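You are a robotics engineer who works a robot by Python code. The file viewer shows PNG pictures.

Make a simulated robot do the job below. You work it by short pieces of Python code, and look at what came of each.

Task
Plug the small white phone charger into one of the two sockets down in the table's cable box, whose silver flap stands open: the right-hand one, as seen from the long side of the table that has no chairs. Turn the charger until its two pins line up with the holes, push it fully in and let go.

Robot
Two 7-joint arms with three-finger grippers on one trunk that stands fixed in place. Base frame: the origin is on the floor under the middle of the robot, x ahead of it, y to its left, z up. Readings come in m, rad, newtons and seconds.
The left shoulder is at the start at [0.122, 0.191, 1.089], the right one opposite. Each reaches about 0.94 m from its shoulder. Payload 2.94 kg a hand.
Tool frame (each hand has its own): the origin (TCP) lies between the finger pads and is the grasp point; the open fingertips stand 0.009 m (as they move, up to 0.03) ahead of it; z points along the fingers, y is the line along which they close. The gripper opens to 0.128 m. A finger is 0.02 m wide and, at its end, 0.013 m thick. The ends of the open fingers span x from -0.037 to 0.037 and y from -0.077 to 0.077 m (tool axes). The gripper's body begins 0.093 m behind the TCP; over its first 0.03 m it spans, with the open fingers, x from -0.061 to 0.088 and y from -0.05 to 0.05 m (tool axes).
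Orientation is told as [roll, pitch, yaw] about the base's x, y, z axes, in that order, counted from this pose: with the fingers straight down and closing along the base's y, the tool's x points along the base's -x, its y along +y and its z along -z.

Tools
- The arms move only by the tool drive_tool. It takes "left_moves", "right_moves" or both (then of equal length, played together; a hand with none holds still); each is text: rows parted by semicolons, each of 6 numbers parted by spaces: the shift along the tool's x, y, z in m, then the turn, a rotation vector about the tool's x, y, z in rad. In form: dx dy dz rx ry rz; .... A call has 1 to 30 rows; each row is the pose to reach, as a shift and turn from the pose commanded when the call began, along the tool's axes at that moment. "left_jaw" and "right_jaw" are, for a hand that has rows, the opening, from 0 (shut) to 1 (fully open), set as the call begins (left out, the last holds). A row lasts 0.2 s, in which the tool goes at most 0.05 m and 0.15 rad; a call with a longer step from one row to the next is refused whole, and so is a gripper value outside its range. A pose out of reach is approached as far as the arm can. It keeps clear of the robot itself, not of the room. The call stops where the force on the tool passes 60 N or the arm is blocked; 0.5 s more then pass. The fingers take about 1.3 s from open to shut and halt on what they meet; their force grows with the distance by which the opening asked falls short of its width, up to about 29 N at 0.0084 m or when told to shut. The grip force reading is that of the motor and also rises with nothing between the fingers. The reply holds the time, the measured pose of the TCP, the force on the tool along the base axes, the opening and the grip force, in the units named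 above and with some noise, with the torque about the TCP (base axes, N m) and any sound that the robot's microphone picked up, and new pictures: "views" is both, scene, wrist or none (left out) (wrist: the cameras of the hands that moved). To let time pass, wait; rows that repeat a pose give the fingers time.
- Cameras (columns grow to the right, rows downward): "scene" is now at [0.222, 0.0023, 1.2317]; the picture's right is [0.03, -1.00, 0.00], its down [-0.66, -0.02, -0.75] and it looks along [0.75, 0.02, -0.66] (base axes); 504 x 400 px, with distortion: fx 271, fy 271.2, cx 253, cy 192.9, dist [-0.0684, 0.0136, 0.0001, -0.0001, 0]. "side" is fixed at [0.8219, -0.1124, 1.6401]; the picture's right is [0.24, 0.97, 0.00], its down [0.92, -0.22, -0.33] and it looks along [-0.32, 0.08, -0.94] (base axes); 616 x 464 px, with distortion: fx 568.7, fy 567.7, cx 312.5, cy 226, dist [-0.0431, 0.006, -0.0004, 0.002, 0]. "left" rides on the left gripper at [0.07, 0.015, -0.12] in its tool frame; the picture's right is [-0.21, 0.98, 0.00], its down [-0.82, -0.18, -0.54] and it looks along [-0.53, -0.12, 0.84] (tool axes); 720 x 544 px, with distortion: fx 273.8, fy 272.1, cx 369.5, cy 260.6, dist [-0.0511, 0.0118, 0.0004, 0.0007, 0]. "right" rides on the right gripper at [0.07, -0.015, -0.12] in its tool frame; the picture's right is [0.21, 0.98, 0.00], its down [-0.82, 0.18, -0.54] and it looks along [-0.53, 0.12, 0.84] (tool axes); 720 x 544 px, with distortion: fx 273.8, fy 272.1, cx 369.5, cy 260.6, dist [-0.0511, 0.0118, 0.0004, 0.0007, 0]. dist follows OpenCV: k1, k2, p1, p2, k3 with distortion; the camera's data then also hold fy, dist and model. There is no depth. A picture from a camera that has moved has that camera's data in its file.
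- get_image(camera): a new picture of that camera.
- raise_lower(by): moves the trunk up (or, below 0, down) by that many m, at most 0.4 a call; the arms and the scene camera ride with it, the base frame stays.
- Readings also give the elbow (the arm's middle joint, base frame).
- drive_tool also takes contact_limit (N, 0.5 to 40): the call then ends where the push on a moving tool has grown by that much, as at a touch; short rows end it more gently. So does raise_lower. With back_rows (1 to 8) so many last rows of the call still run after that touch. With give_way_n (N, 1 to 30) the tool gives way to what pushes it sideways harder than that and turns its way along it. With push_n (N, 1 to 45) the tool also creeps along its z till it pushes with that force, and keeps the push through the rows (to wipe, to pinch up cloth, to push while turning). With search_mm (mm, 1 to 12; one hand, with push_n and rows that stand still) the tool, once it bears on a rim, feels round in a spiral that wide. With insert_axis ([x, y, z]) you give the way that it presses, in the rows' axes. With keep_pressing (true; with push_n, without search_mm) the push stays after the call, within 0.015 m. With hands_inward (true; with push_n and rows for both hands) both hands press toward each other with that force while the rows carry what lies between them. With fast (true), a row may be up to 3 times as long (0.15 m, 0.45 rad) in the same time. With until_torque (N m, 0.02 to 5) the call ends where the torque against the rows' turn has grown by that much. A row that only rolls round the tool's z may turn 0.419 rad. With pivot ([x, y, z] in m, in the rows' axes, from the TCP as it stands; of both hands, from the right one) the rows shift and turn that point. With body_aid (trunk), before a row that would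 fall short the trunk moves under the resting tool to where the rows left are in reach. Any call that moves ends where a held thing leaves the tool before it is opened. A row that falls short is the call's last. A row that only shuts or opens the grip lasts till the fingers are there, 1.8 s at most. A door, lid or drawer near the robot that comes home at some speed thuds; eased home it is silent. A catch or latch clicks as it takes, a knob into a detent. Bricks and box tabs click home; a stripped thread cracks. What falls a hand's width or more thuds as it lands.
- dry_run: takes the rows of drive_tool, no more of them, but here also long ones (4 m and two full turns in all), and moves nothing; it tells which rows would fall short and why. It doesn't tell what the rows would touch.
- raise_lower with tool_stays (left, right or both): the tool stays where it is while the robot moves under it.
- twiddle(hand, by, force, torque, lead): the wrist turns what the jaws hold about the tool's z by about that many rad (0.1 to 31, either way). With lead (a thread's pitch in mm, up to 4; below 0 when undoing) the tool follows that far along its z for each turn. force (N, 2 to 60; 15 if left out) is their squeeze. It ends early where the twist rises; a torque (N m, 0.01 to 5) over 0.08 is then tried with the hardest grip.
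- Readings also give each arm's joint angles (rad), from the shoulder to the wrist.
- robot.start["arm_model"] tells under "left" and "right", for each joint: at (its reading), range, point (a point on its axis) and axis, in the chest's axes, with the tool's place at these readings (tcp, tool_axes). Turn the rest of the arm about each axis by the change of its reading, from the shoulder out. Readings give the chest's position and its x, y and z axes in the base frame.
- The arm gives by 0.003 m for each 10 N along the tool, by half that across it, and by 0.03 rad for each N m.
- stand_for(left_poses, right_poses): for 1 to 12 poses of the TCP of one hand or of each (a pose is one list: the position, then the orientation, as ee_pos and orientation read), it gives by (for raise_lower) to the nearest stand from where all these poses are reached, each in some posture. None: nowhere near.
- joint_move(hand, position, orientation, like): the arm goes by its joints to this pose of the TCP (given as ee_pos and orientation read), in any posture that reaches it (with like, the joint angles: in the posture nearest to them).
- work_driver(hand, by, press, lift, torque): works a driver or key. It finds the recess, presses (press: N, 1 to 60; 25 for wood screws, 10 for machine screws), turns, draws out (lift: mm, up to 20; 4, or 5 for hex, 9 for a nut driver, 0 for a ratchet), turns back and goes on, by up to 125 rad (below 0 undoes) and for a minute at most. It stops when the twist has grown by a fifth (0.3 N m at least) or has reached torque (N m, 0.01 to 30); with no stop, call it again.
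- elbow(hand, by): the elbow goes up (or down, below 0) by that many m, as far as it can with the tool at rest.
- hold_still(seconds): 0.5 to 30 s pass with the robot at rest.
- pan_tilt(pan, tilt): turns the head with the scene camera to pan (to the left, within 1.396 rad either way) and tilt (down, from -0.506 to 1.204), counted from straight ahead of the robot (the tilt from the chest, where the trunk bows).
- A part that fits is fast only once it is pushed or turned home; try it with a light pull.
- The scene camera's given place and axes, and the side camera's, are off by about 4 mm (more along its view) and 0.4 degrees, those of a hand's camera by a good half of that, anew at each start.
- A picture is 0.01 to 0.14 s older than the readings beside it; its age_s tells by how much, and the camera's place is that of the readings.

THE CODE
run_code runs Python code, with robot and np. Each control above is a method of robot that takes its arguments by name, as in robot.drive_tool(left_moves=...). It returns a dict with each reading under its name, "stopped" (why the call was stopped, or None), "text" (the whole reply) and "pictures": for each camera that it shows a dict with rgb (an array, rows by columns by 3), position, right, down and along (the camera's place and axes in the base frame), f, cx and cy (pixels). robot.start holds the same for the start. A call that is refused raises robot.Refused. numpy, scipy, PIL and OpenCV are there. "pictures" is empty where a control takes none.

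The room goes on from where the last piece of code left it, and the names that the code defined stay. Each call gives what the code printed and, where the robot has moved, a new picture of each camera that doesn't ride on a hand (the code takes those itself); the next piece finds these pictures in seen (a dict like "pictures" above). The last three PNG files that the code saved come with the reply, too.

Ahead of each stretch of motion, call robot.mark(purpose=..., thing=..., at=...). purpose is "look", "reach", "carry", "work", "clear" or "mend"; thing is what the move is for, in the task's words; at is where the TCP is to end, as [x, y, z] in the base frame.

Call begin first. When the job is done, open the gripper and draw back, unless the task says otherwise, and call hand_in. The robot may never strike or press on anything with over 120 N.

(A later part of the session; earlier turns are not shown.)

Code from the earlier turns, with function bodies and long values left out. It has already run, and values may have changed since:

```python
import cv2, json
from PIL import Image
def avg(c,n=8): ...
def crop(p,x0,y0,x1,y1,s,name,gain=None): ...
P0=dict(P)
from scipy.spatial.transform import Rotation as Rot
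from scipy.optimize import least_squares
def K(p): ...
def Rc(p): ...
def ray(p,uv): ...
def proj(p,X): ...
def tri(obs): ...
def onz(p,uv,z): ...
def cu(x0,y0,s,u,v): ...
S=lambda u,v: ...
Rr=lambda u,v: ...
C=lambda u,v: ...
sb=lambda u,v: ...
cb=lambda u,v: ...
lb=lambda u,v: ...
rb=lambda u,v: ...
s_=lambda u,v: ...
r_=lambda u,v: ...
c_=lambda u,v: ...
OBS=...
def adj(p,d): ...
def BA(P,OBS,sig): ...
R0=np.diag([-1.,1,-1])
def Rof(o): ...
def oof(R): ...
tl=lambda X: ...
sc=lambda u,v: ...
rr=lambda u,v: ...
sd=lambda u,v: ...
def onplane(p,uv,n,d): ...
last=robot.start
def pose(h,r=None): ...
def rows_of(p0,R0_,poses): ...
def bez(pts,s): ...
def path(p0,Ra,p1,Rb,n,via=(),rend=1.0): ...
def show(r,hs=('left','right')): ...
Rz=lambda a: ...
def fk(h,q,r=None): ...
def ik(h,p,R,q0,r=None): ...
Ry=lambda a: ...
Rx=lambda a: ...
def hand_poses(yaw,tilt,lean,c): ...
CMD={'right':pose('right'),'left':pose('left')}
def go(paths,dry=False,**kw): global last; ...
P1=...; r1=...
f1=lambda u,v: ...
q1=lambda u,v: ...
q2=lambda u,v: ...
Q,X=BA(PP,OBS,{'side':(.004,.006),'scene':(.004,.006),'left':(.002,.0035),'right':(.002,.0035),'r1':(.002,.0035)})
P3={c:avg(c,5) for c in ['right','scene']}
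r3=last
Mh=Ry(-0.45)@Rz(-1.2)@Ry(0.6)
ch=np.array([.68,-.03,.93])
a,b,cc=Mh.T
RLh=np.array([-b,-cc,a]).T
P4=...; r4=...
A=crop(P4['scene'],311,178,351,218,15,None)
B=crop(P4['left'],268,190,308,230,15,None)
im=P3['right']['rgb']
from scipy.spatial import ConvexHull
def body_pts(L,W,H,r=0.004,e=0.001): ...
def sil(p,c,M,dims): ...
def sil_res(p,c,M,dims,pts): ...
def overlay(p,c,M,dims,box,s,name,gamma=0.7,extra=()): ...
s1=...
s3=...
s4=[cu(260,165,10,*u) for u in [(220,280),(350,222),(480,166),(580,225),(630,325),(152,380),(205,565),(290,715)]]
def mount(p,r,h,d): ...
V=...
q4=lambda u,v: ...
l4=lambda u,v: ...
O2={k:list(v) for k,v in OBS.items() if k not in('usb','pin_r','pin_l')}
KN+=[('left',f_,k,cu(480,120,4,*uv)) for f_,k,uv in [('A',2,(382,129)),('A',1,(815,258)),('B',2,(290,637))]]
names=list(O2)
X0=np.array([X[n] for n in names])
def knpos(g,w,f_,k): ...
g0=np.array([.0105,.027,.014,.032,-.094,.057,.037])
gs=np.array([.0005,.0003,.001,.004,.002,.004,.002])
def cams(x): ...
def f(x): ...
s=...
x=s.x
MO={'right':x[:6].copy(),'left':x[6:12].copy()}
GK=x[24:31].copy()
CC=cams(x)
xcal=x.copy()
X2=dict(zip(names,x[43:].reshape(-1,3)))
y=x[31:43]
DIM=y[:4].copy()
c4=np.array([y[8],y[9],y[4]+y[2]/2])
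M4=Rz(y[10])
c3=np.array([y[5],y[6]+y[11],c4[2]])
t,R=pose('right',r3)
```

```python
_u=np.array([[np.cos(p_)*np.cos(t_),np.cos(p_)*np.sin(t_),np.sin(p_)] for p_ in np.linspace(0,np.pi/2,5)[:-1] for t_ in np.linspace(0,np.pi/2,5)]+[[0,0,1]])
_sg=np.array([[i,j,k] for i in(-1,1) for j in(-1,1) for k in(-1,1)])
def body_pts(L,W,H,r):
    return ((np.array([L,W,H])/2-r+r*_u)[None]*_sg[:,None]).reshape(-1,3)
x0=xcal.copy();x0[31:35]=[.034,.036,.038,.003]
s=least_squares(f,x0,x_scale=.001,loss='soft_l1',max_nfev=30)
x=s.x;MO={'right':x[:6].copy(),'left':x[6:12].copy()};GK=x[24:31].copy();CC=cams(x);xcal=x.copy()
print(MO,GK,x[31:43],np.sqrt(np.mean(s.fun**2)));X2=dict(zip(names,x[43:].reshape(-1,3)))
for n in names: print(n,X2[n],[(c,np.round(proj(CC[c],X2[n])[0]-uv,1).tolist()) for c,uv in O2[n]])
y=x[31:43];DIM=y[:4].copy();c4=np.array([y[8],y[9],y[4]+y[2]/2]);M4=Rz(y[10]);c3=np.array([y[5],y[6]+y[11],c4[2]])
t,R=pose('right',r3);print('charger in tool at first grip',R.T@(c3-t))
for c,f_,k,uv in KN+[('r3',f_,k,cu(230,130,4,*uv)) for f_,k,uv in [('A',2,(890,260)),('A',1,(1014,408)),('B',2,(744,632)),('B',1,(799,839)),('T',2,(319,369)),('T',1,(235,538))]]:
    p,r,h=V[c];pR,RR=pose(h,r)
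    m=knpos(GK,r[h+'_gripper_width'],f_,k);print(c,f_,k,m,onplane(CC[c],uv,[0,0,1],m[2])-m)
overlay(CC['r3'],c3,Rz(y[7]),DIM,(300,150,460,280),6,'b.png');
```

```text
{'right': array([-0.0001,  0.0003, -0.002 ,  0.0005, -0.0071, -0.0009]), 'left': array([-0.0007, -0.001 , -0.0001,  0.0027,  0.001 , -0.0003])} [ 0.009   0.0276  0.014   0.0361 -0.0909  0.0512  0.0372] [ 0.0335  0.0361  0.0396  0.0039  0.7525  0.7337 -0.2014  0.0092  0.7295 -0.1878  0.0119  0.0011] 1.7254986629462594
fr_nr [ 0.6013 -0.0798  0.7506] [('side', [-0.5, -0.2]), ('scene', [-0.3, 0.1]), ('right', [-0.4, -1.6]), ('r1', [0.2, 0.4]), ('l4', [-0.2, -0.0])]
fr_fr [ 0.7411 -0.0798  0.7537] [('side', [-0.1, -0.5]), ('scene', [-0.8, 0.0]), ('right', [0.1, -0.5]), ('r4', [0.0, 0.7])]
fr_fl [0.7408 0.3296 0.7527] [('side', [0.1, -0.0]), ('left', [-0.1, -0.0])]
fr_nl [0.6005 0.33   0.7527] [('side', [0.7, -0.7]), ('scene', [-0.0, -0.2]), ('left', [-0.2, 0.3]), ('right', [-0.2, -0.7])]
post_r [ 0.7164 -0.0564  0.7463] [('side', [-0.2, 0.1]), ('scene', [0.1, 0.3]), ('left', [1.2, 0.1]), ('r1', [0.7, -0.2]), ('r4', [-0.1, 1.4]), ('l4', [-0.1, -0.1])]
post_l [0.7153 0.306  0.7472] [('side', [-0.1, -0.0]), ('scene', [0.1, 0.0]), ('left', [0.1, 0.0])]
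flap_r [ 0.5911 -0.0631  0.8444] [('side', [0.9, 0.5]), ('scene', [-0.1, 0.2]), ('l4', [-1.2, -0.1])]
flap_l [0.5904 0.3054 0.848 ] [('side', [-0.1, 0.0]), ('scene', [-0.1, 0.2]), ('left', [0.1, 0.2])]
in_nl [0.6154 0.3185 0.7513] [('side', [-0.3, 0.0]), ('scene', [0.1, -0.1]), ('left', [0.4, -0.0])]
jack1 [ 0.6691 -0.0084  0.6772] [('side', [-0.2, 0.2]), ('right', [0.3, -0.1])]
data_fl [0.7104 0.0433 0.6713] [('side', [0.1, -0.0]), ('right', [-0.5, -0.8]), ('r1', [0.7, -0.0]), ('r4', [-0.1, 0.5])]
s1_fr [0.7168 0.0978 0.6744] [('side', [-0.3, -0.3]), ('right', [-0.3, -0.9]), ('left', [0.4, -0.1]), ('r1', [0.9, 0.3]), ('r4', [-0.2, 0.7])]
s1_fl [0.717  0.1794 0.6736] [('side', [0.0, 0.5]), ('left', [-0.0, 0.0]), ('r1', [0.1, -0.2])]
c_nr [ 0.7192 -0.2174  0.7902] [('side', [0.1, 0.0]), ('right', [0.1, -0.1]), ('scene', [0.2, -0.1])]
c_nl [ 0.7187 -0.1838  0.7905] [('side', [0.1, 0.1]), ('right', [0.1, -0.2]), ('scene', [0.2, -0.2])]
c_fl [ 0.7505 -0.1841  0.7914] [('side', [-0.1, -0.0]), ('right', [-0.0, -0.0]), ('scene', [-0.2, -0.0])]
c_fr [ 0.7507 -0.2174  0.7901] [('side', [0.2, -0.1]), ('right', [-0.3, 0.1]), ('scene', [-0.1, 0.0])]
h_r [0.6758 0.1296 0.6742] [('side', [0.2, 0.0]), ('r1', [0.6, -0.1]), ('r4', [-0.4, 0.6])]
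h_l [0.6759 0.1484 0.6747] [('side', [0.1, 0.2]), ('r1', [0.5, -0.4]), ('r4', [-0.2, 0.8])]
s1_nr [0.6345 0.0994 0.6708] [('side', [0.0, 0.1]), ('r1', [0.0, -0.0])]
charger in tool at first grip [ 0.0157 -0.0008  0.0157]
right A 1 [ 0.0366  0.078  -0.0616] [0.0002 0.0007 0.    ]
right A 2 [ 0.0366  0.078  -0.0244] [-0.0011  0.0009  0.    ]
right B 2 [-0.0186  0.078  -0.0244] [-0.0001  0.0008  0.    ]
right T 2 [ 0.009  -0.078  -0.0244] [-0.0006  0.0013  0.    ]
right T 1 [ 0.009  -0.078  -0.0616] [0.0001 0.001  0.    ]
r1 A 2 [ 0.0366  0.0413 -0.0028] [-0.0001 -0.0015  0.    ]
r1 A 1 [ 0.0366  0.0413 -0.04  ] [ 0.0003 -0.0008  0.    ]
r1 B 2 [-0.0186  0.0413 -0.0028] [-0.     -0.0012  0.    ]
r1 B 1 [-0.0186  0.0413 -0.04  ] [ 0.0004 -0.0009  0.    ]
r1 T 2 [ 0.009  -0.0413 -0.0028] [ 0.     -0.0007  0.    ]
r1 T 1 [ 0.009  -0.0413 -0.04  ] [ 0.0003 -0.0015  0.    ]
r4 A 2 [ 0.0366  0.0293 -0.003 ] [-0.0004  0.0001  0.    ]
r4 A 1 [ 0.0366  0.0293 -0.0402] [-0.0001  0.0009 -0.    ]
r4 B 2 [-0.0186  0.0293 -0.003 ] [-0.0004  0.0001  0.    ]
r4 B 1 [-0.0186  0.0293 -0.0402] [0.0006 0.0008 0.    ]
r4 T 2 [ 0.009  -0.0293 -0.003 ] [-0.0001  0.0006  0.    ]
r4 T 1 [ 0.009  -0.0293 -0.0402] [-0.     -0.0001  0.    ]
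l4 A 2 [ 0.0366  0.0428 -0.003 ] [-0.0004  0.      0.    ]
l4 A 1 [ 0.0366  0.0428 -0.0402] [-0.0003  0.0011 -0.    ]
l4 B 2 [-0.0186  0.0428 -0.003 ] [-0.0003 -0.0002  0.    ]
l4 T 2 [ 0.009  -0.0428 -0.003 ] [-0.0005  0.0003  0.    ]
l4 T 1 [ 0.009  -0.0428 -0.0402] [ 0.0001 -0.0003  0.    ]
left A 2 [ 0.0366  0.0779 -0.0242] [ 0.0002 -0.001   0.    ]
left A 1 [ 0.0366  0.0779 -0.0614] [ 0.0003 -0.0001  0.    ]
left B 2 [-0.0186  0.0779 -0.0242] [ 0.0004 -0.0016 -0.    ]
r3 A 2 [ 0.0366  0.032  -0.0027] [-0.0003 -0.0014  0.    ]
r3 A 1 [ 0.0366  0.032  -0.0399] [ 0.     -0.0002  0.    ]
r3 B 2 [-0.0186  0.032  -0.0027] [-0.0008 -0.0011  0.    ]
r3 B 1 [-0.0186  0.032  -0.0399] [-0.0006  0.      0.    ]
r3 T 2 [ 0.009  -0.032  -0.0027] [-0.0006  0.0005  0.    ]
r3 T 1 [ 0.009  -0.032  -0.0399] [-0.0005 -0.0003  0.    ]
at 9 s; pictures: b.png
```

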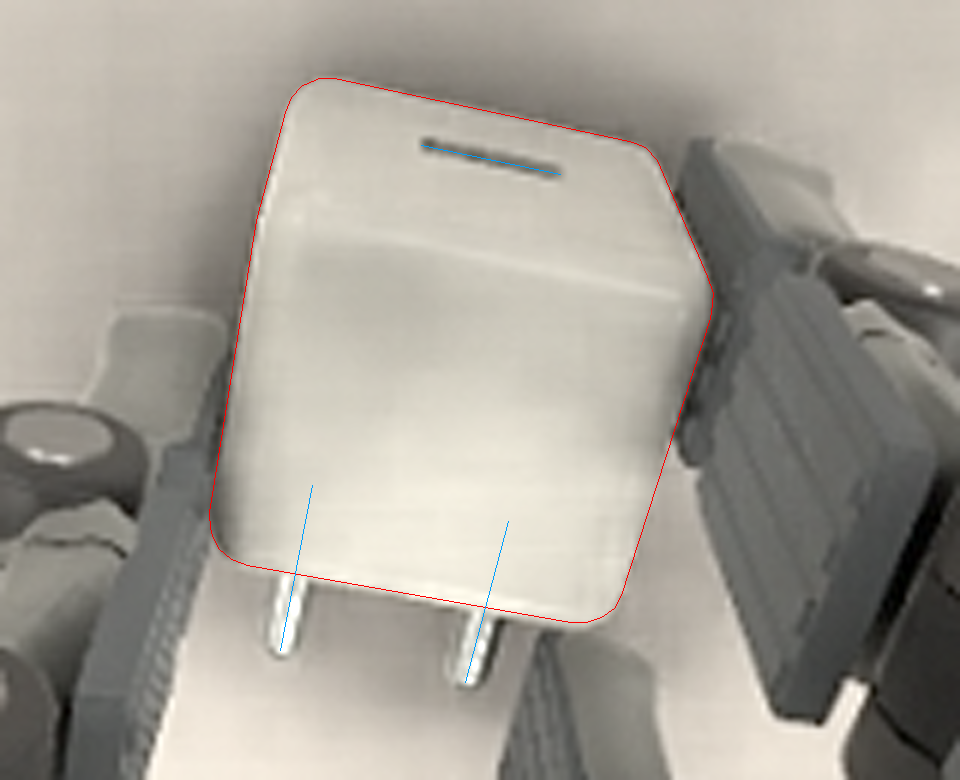

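```python
T=np.array([.7424,-.1888,.797])
robot.mark(purpose='mend',thing='small white phone charger',at=T.tolist())
pp=path(*CMD['right'],T,R0,13,via=[T+[0,0,.05],T+[0,0,.04]],rend=0.65)
for p,R in pp: print((p+R@[0,0,.031]).round(4),oof(R).round(2))
r=go({'right':pp},right_jaw=0.45)
if r and r['stopped'] is None:
    P5=avg('right',3);r5=last
    r=go({'right':[CMD['right']]*3},right_jaw=0.0)
    P6=avg('right',3);r6=last;print(r['right_mean force'])
    crop(P5,230,130,560,400,3,'a.png',gain=1.7)
    crop(P6,230,130,560,400,4,'b.png',gain=1.7)
```

```text
[ 0.7312 -0.1531  0.8367] [ 0.26  0.13 -0.49]
[ 0.7325 -0.1577  0.8337] [ 0.24  0.11 -0.44]
[ 0.7343 -0.1639  0.8293] [ 0.2   0.08 -0.36]
[ 0.7364 -0.1707  0.8241] [ 0.16  0.06 -0.28]
[ 0.7383 -0.1769  0.8183] [ 0.11  0.03 -0.19]
[ 0.74  -0.182  0.812] [ 0.06  0.02 -0.11]
[ 0.7412 -0.1856  0.805 ] [ 0.02  0.01 -0.04]
[ 0.7419 -0.1877  0.7973] [ 0.  0. -0.]
[ 0.7423 -0.1885  0.789 ] [0. 0. 0.]
[ 0.7424 -0.1887  0.7807] [0. 0. 0.]
[ 0.7424 -0.1888  0.7733] [0. 0. 0.]
[ 0.7424 -0.1888  0.768 ] [0. 0. 0.]
[ 0.7424 -0.1888  0.766 ] [0. 0. 0.]
t 11.7 stopped None
right [0.7434, -0.1896, 0.7959] [0.001, 0.0, -0.005] F [0.1, 0.2, -0.3] M [0.0, 0.01, 0.03] w 0.0583 g 0.1 q [1.698, 0.86, -0.791, 1.133, -1.939, 1.709, -2.587]
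t 13.1 stopped None
right [0.7434, -0.1901, 0.7958] [0.001, 0.0, -0.005] F [1.1, 0.1, -0.5] M [0.0, 0.02, 0.0] w 0.0356 g 29.1 q [1.698, 0.86, -0.791, 1.133, -1.939, 1.709, -2.588]
[0.24, -0.03, 0.09]
at 13 s; pictures: scene, side, a.png, b.png
```

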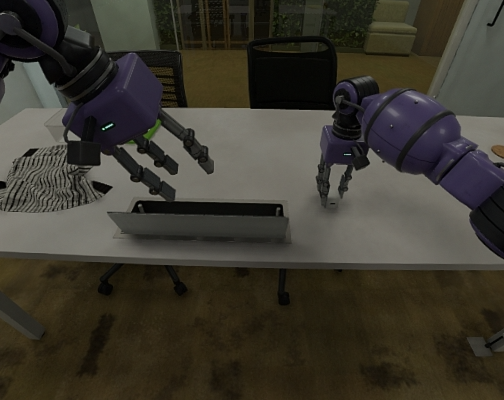

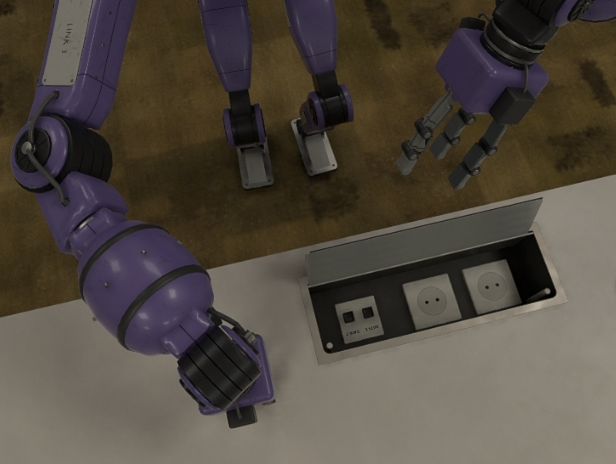

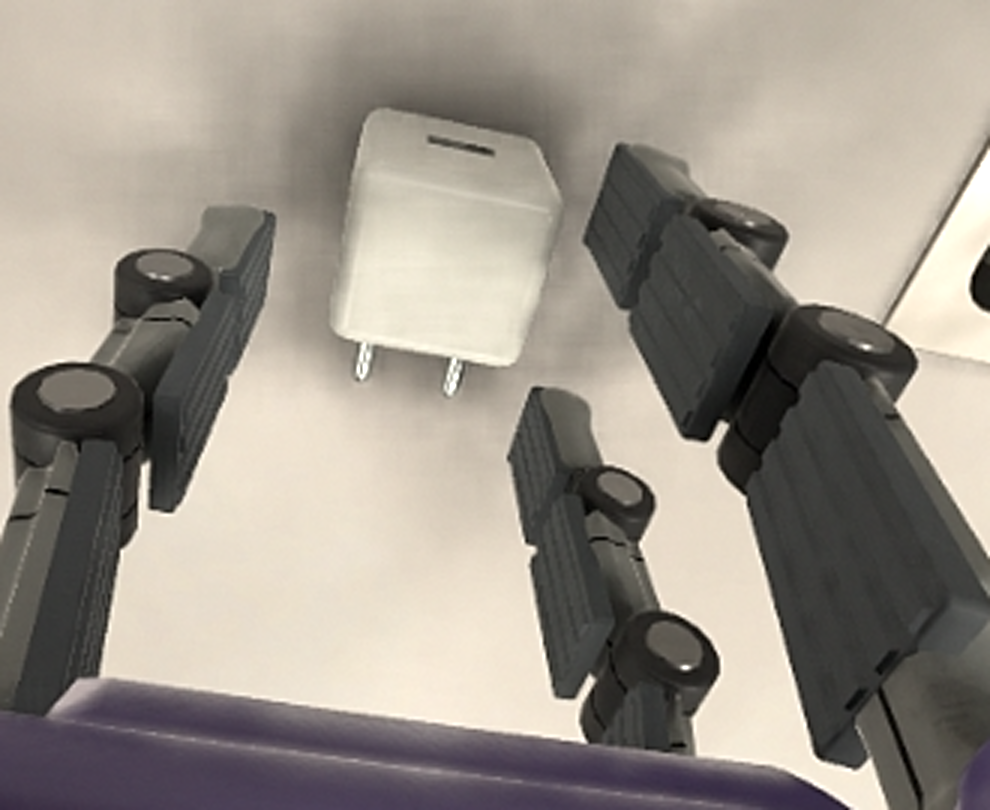

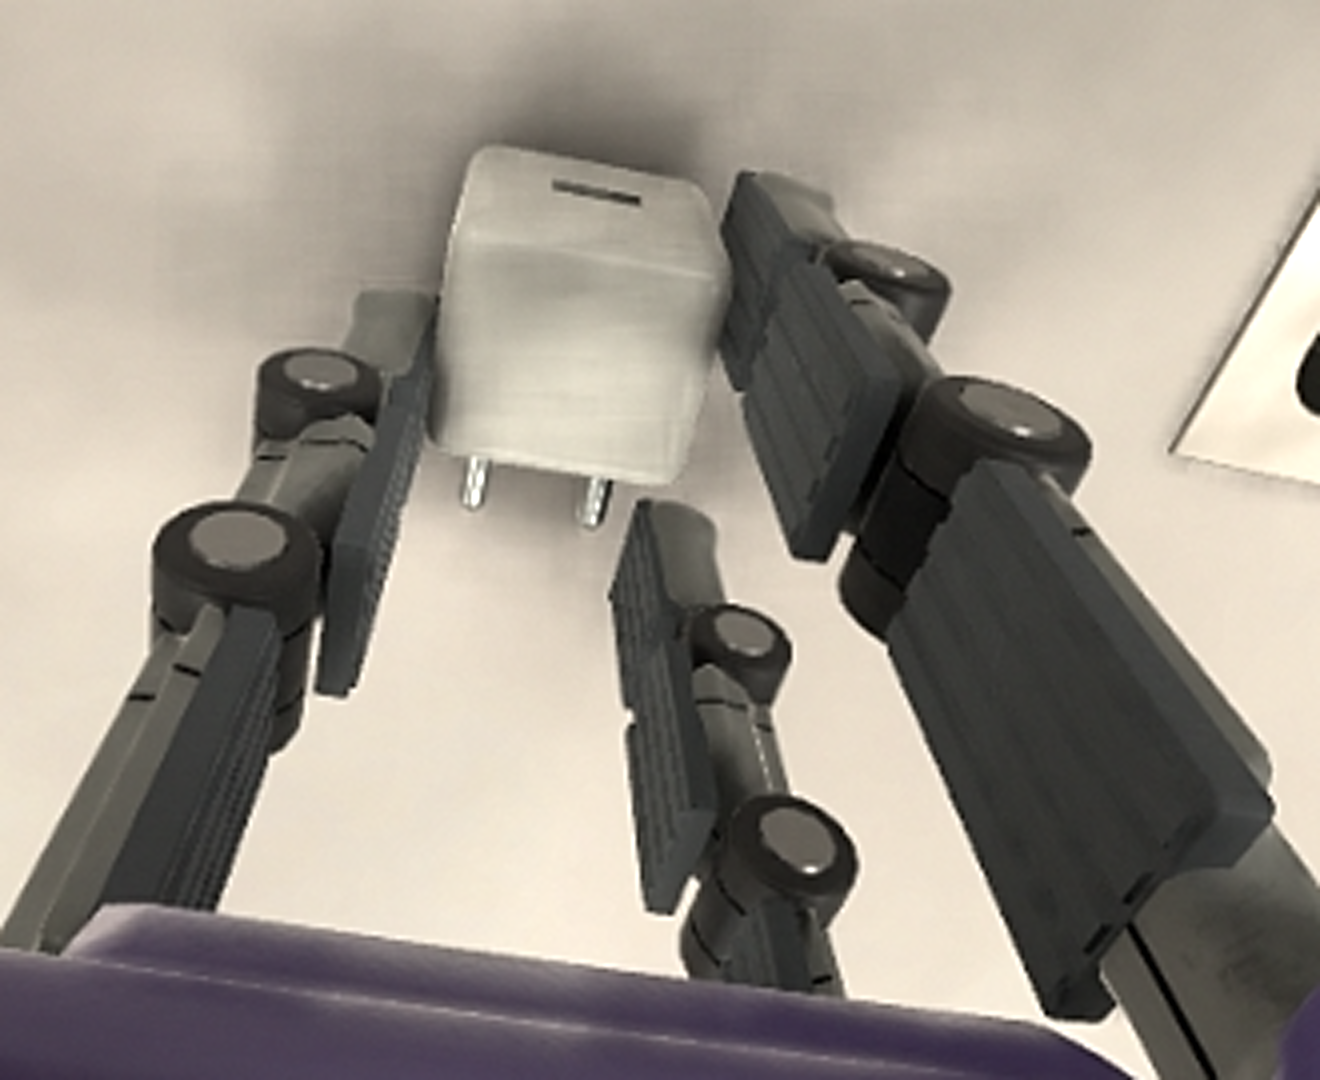

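```python
T=CMD['right'][0]+[0,0,.015]
robot.mark(purpose='carry',thing='small white phone charger',at=T.tolist())
r=go({'right':path(*CMD['right'],T,R0,4)},right_jaw=0.0)
P7=avg('right',3);r7=last
crop(P7,230,130,560,400,4,'a.png',gain=1.7)
crop(avg('scene',3),290,130,400,230,7,'b.png');
```

```text
t 14.3 stopped None
right [0.7436, -0.1897, 0.8119] [0.001, 0.0, -0.005] F [-0.4, 0.0, 0.1] M [-0.03, -0.03, 0.02] w 0.0356 g 28.6 q [1.716, 0.871, -0.787, 1.145, -1.927, 1.733, -2.58]
at 14 s; pictures: scene, side, a.png, b.png
```

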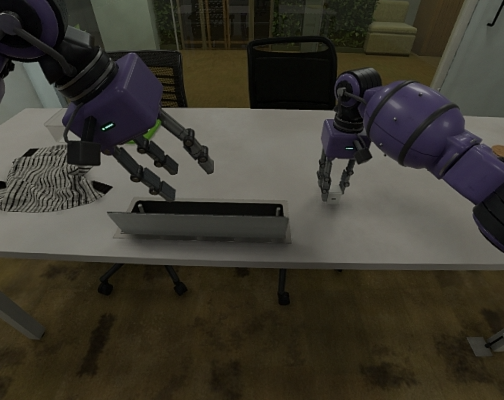

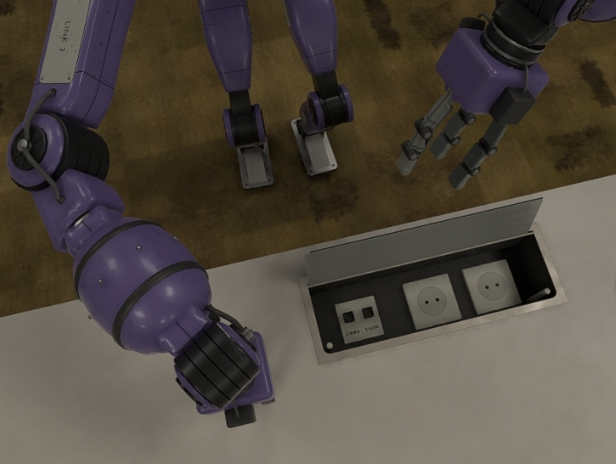

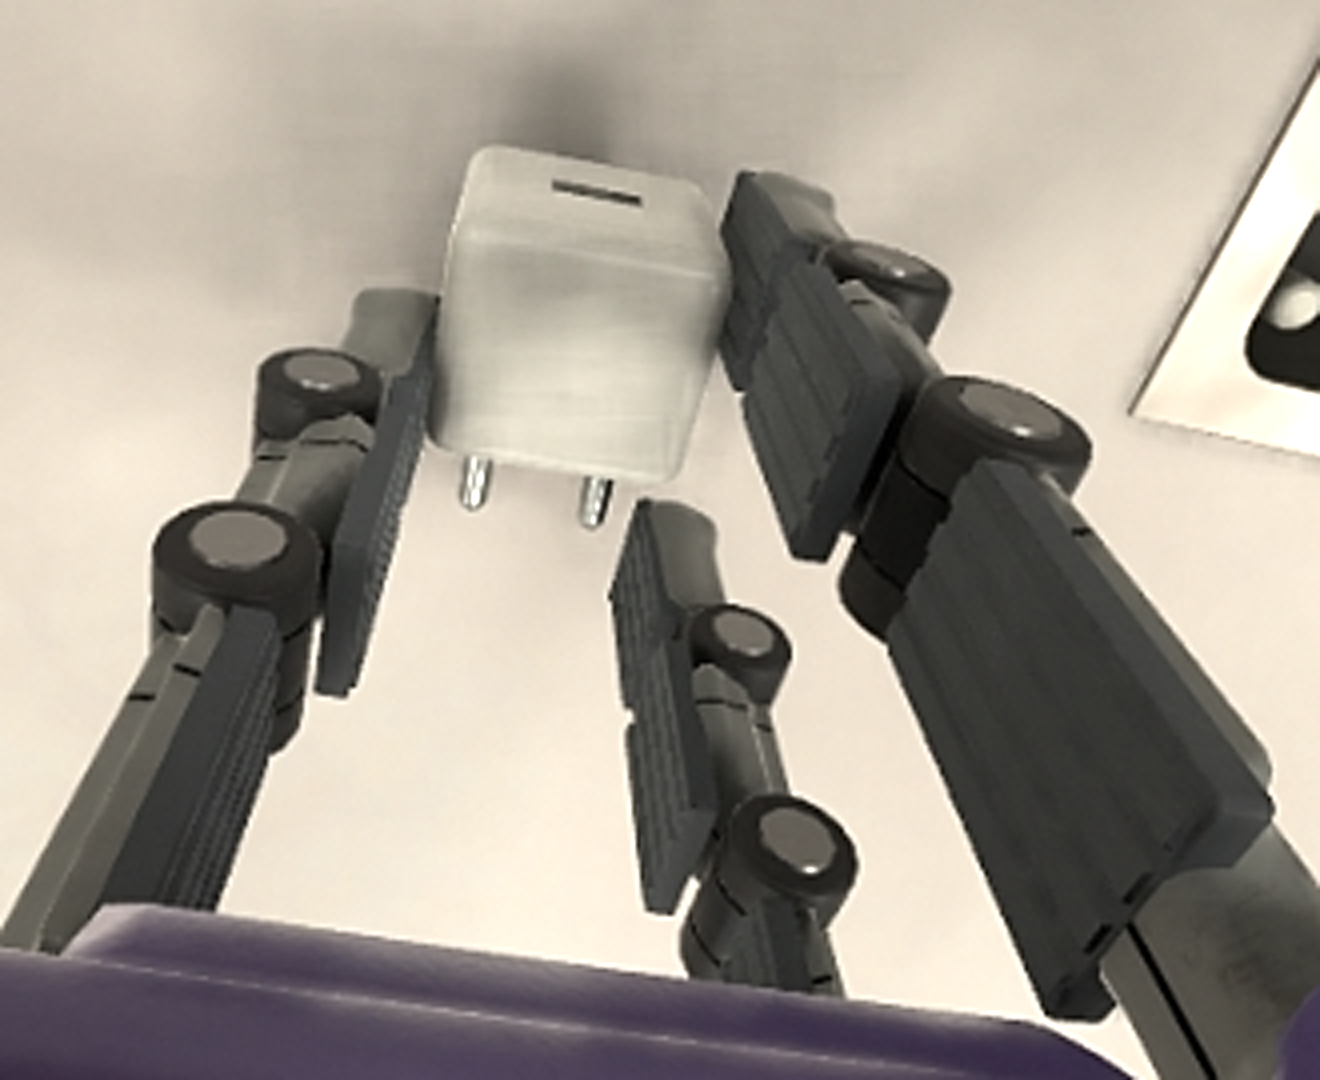

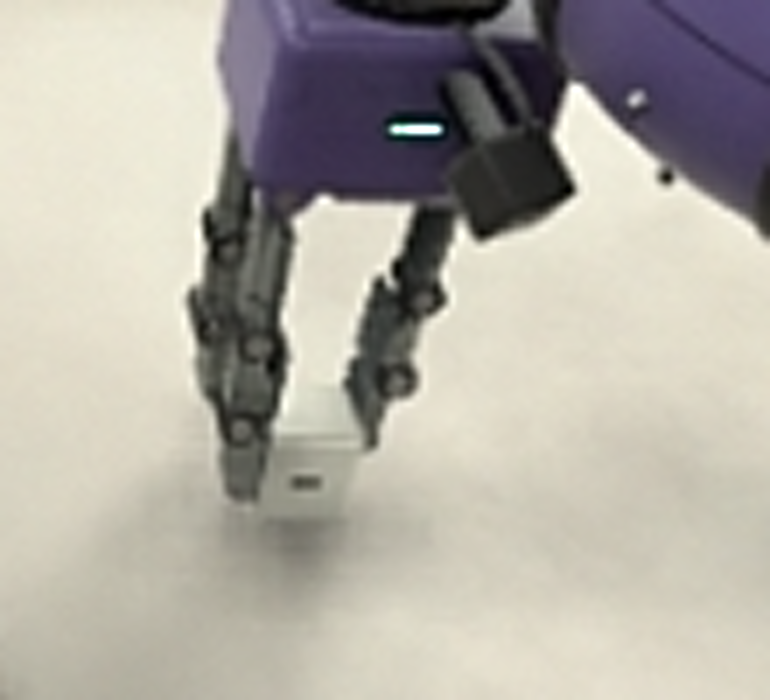

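```python
def cam(p,r,h): return mount(p,r,h,MO[h])
k7=lambda u,v:cu(230,130,4,u,v)
s7=[k7(*u) for u in [(520,149),(600,164),(680,178),(715,222),(729,285),(705,385),(685,460),(640,481),(540,465),(455,451),(433,410),(442,310),(458,210)]]
C7=cam(P7,r7,'right');t7,R7=pose('right',r7);t6,R6=pose('right',r6)
cz=(R6.T@(c4-t6))[2];L=DIM[0]
def f7(x):
    c=t7+R7@x[:3];M=R7@R0@Rot.from_rotvec(x[3:]).as_matrix()
    return np.concatenate([sil_res(C7,c,M,DIM,s7),proj(C7,c+M@[-L/2,0,0])[0]-k7(597,192),proj(C7,c+M@[L/2+.017,-.0095,0])[0]-k7(472,499),proj(C7,c+M@[L/2+.017,.0095,0])[0]-k7(592,516),[(x[2]-cz)/.002],x[3:5]/.02])
s=least_squares(f7,[.013,0,.025,0,0,.04],x_scale=.001);print(s.x,cz,np.abs(s.fun).max())
cR=s.x[:3].copy();MR=R0@Rot.from_rotvec(s.x[3:]).as_matrix()
overlay(C7,t7+R7@cR,R7@MR,DIM,(300,150,460,280),6,'c.png')
RRh=Mh@MR.T;pRh=ch-RRh@cR
pLh=ch-0.031*a-0.0135*b;pre=pLh-0.045*a
robot.mark(purpose='carry',thing='small white phone charger',at=pRh.tolist())
g=CMD['right'][0]
Rp=path(*CMD['right'],pRh,RRh,20,via=[g+[-.015,.05,.03]])
Lp=path(*CMD['left'],pre,RLh,20,via=[pre-0.06*a])
r=go({'right':Rp,'left':Lp},left_jaw=0.47,right_jaw=0.0)
if r:
    P8={c:avg(c,5) for c in ['right','left','scene','side']};r8=last
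    crop(P8['right'],200,0,560,400,3,'a.png',gain=1.7)
    crop(P8['left'],200,100,560,400,3,'b.png',gain=1.3)
    crop(P8['side'],260,170,460,370,5,'c.png',gain=1.7)
```

```text
[ 0.012  -0.001   0.0255 -0.003  -0.0076  0.0384] 0.02345755618766007 1.5292782212131897
t 18.8 stopped None
right [0.6832, -0.0529, 0.947] [0.444, 0.413, -1.012] F [-0.1, -0.7, -1.1] M [0.0, 0.01, -0.04] w 0.0356 g 29.6 q [1.543, 0.866, -0.365, 1.627, -1.73, 1.611, -1.166]
left [0.6291, 0.0236, 0.9535] [-1.139, -0.413, 0.403] F [-0.1, -0.1, -0.3] M [0.0, 0.0, 0.0] w 0.0608 g 0.0 q [1.175, 1.164, -0.445, 2.126, -1.904, 0.682, -1.939]
at 19 s; pictures: scene, side, a.png, b.png, c.png
```

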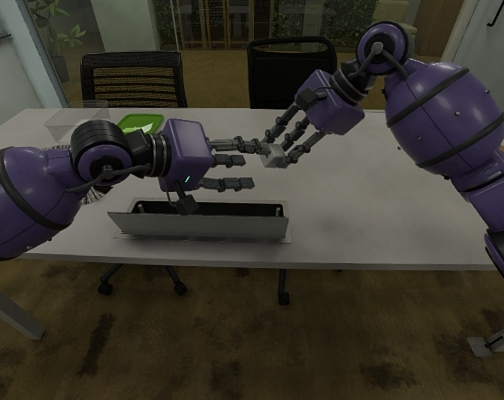

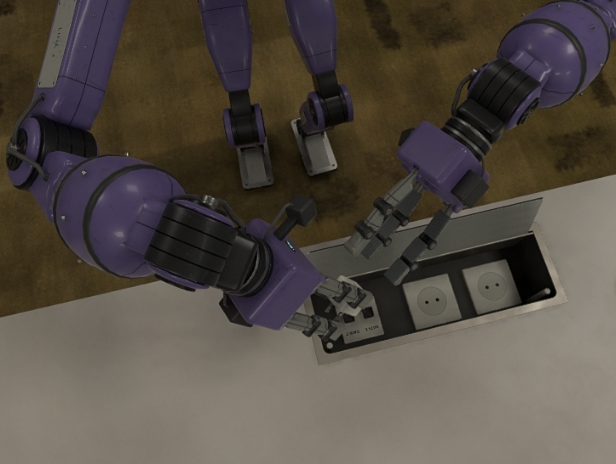

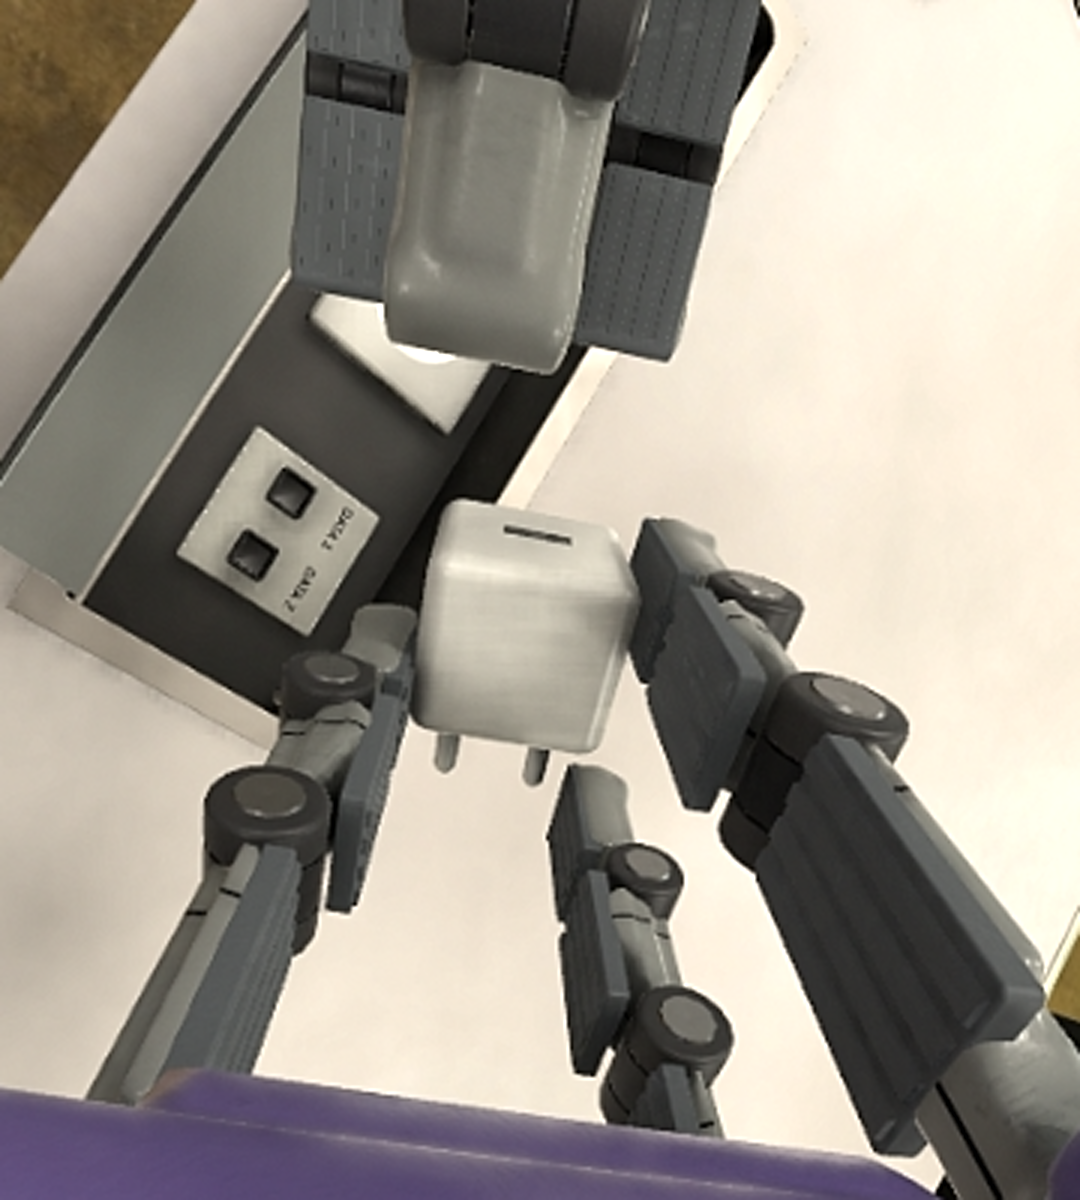

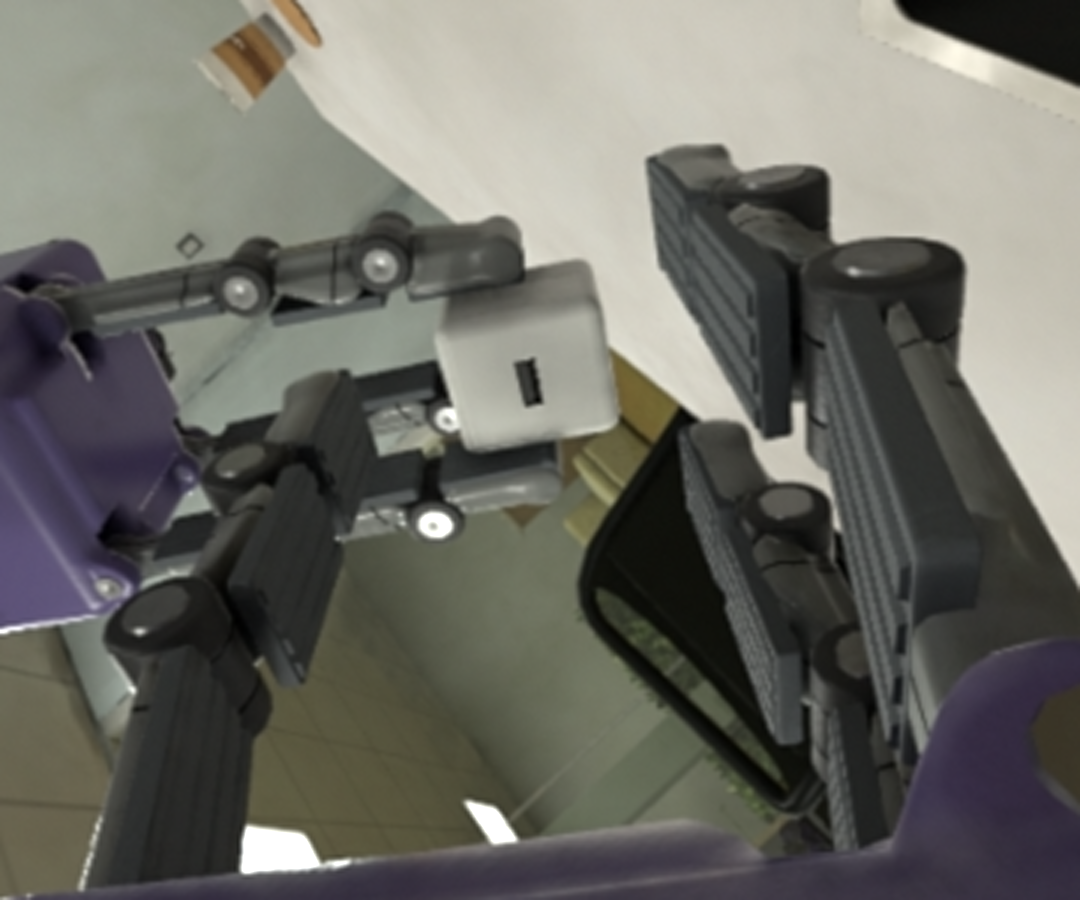

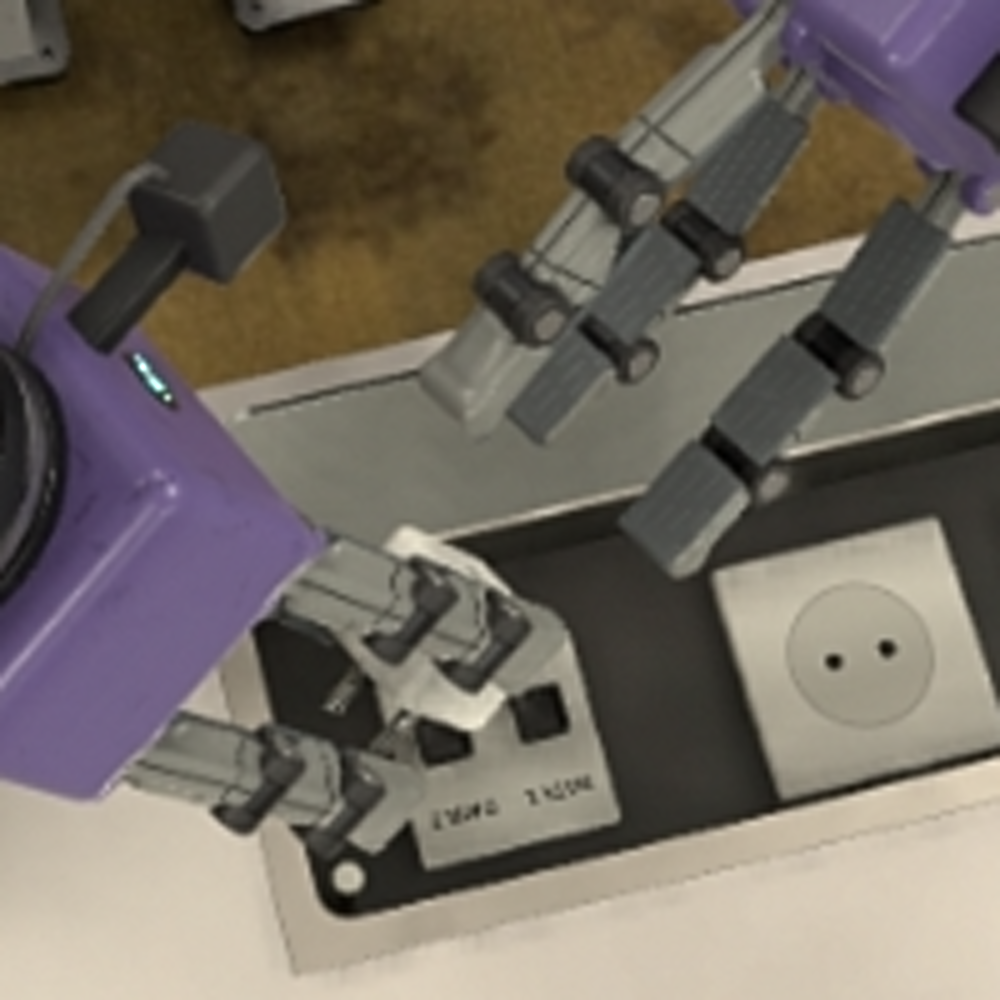

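```python
CL=cam(P8['left'],r8,'left');CR=cam(P8['right'],r8,'right');tR,RRm=pose('right',r8);tL,RLm=pose('left',r8)
cw=tR+RRm@cR;Mw=RRm@MR
print('charger in left tool',RLm.T@(cw-tL),RLm.T@Mw)
def pads(t,R,w,zt=.030):
    return [[t+R@np.array([x0+dx,y,z]) for dx,z in [(-.01,0),(-.01,zt),(.01,zt),(.01,0),(-.01,0)]] for x0,y in [(0,-w/2),(.0275,w/2),(-.0275,w/2)]]
E=pads(tL,RLm,r8['left_gripper_width'])+pads(tR,RRm,r8['right_gripper_width'])
overlay(CL,cw,Mw,DIM,(290,140,470,310),6,'a.png',extra=E)
overlay(CR,cw,Mw,DIM,(270,10,480,300),4,'b.png',extra=E)
crop(P8['left'],330,170,420,265,10,'c.png');
```

```text
charger in left tool [-0.015  -0.0003  0.0768] [[-0.0074 -1.      0.0021]
 [-0.0008 -0.0021 -1.    ]
 [ 1.     -0.0074 -0.0008]]
at 19 s; pictures: a.png, b.png, c.png
```

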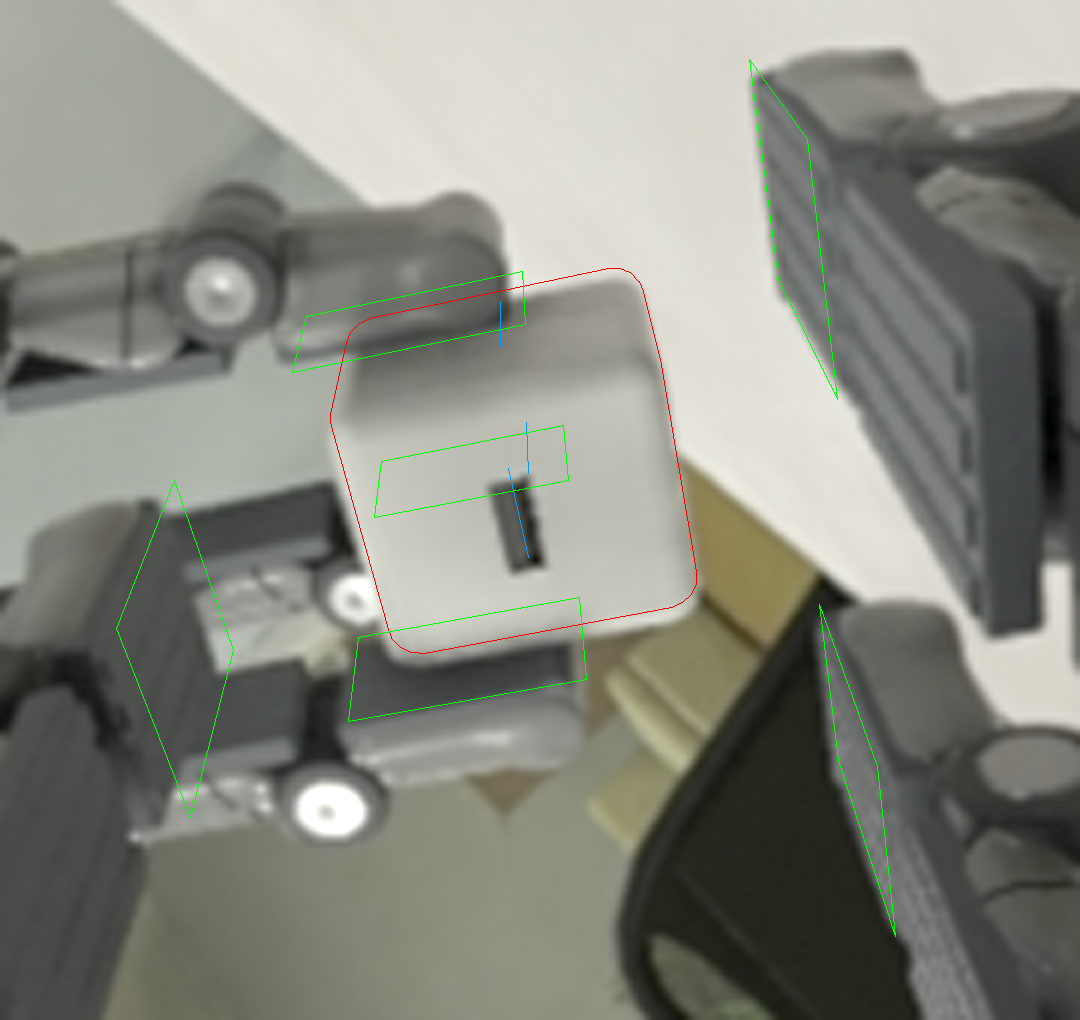

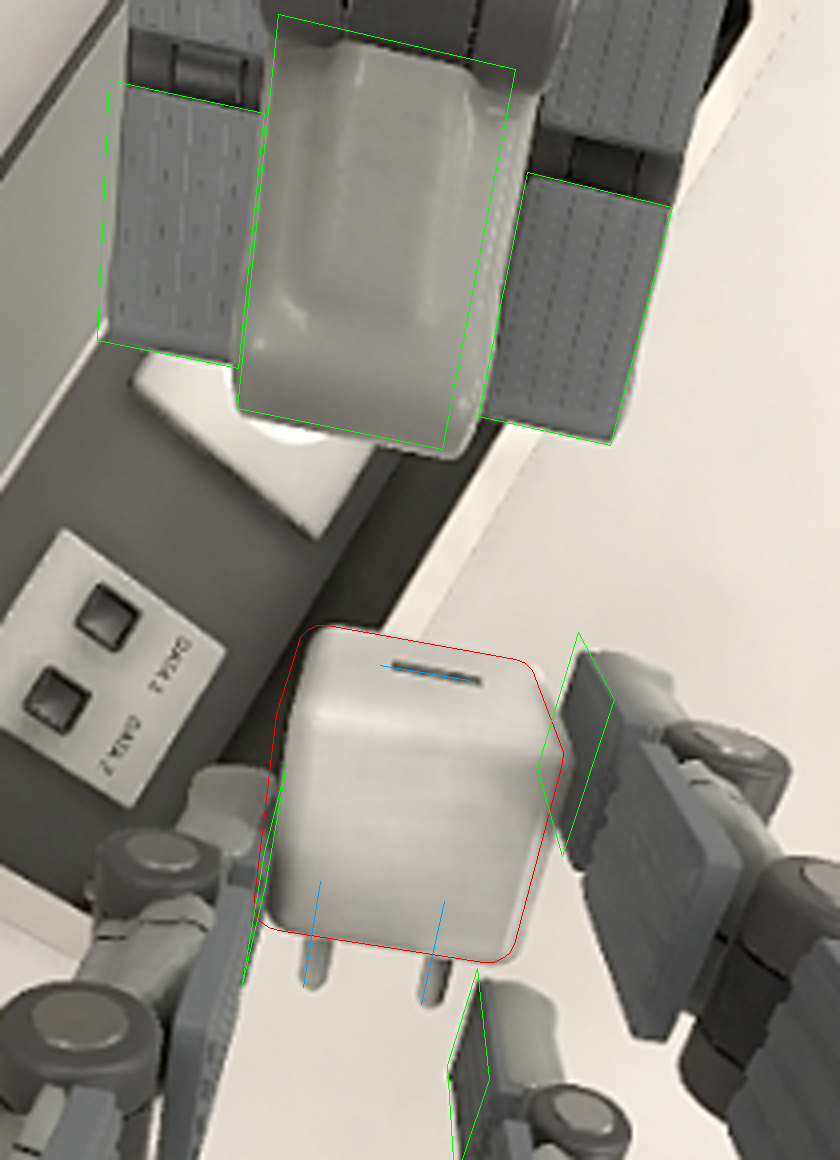

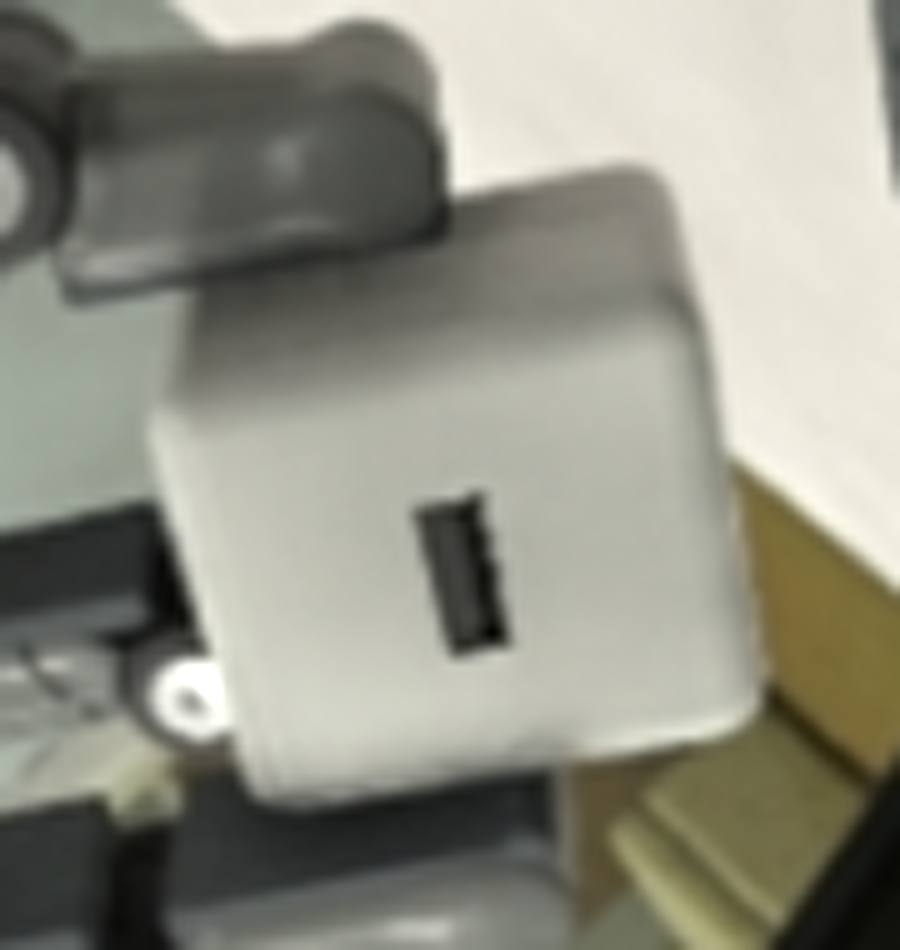

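```python
p,R=CMD['left'];T=p+R@np.array([-.002,-.0002,.0455])
robot.mark(purpose='reach',thing='small white phone charger',at=T.tolist())
r=go({'left':path(p,R,T,R,8,via=[p+R@np.array([-.002,0,.02])])},left_jaw=0.42)
def look_handover():
    global P9,r9
    P9={c:avg(c,4) for c in ['right','left']};r9=last
    CL=cam(P9['left'],r9,'left');CR=cam(P9['right'],r9,'right');tR,RRm=pose('right');tL,RLm=pose('left')
    cw=tR+RRm@(cR+[0,.0012,0]);Mw=RRm@MR
    print('charger in left tool',RLm.T@(cw-tL),RLm.T@Mw)
    E=pads(tL,RLm,r9['left_gripper_width'],.029)
    overlay(CL,cw,Mw,DIM,(290,140,470,310),6,'a.png',extra=E)
    overlay(CR,cw,Mw,DIM,(270,110,450,280),6,'b.png',extra=E)
look_handover();show(last,['right'])
```

```text
t 20.7 stopped None
left [0.6558, -0.0105, 0.9351] [-1.137, -0.413, 0.403] F [-0.2, 0.2, 0.5] M [0.01, 0.01, 0.01] w 0.0535 g 0.0 q [1.25, 1.042, -0.524, 2.033, -1.993, 0.705, -1.934]
charger in left tool [-0.0132 -0.0022  0.03  ] [[-0.0074 -1.      0.0021]
 [-0.0028 -0.0021 -1.    ]
 [ 1.     -0.0074 -0.0028]]
t 20.7 stopped None
right [0.6832, -0.053, 0.9469] [0.444, 0.413, -1.012] F [0.5, -0.3, -0.5] M [-0.03, 0.0, -0.01] w 0.0356 g 28.7 q [1.543, 0.866, -0.365, 1.627, -1.728, 1.611, -1.166]
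at 21 s; pictures: scene, side, a.png, b.png
```

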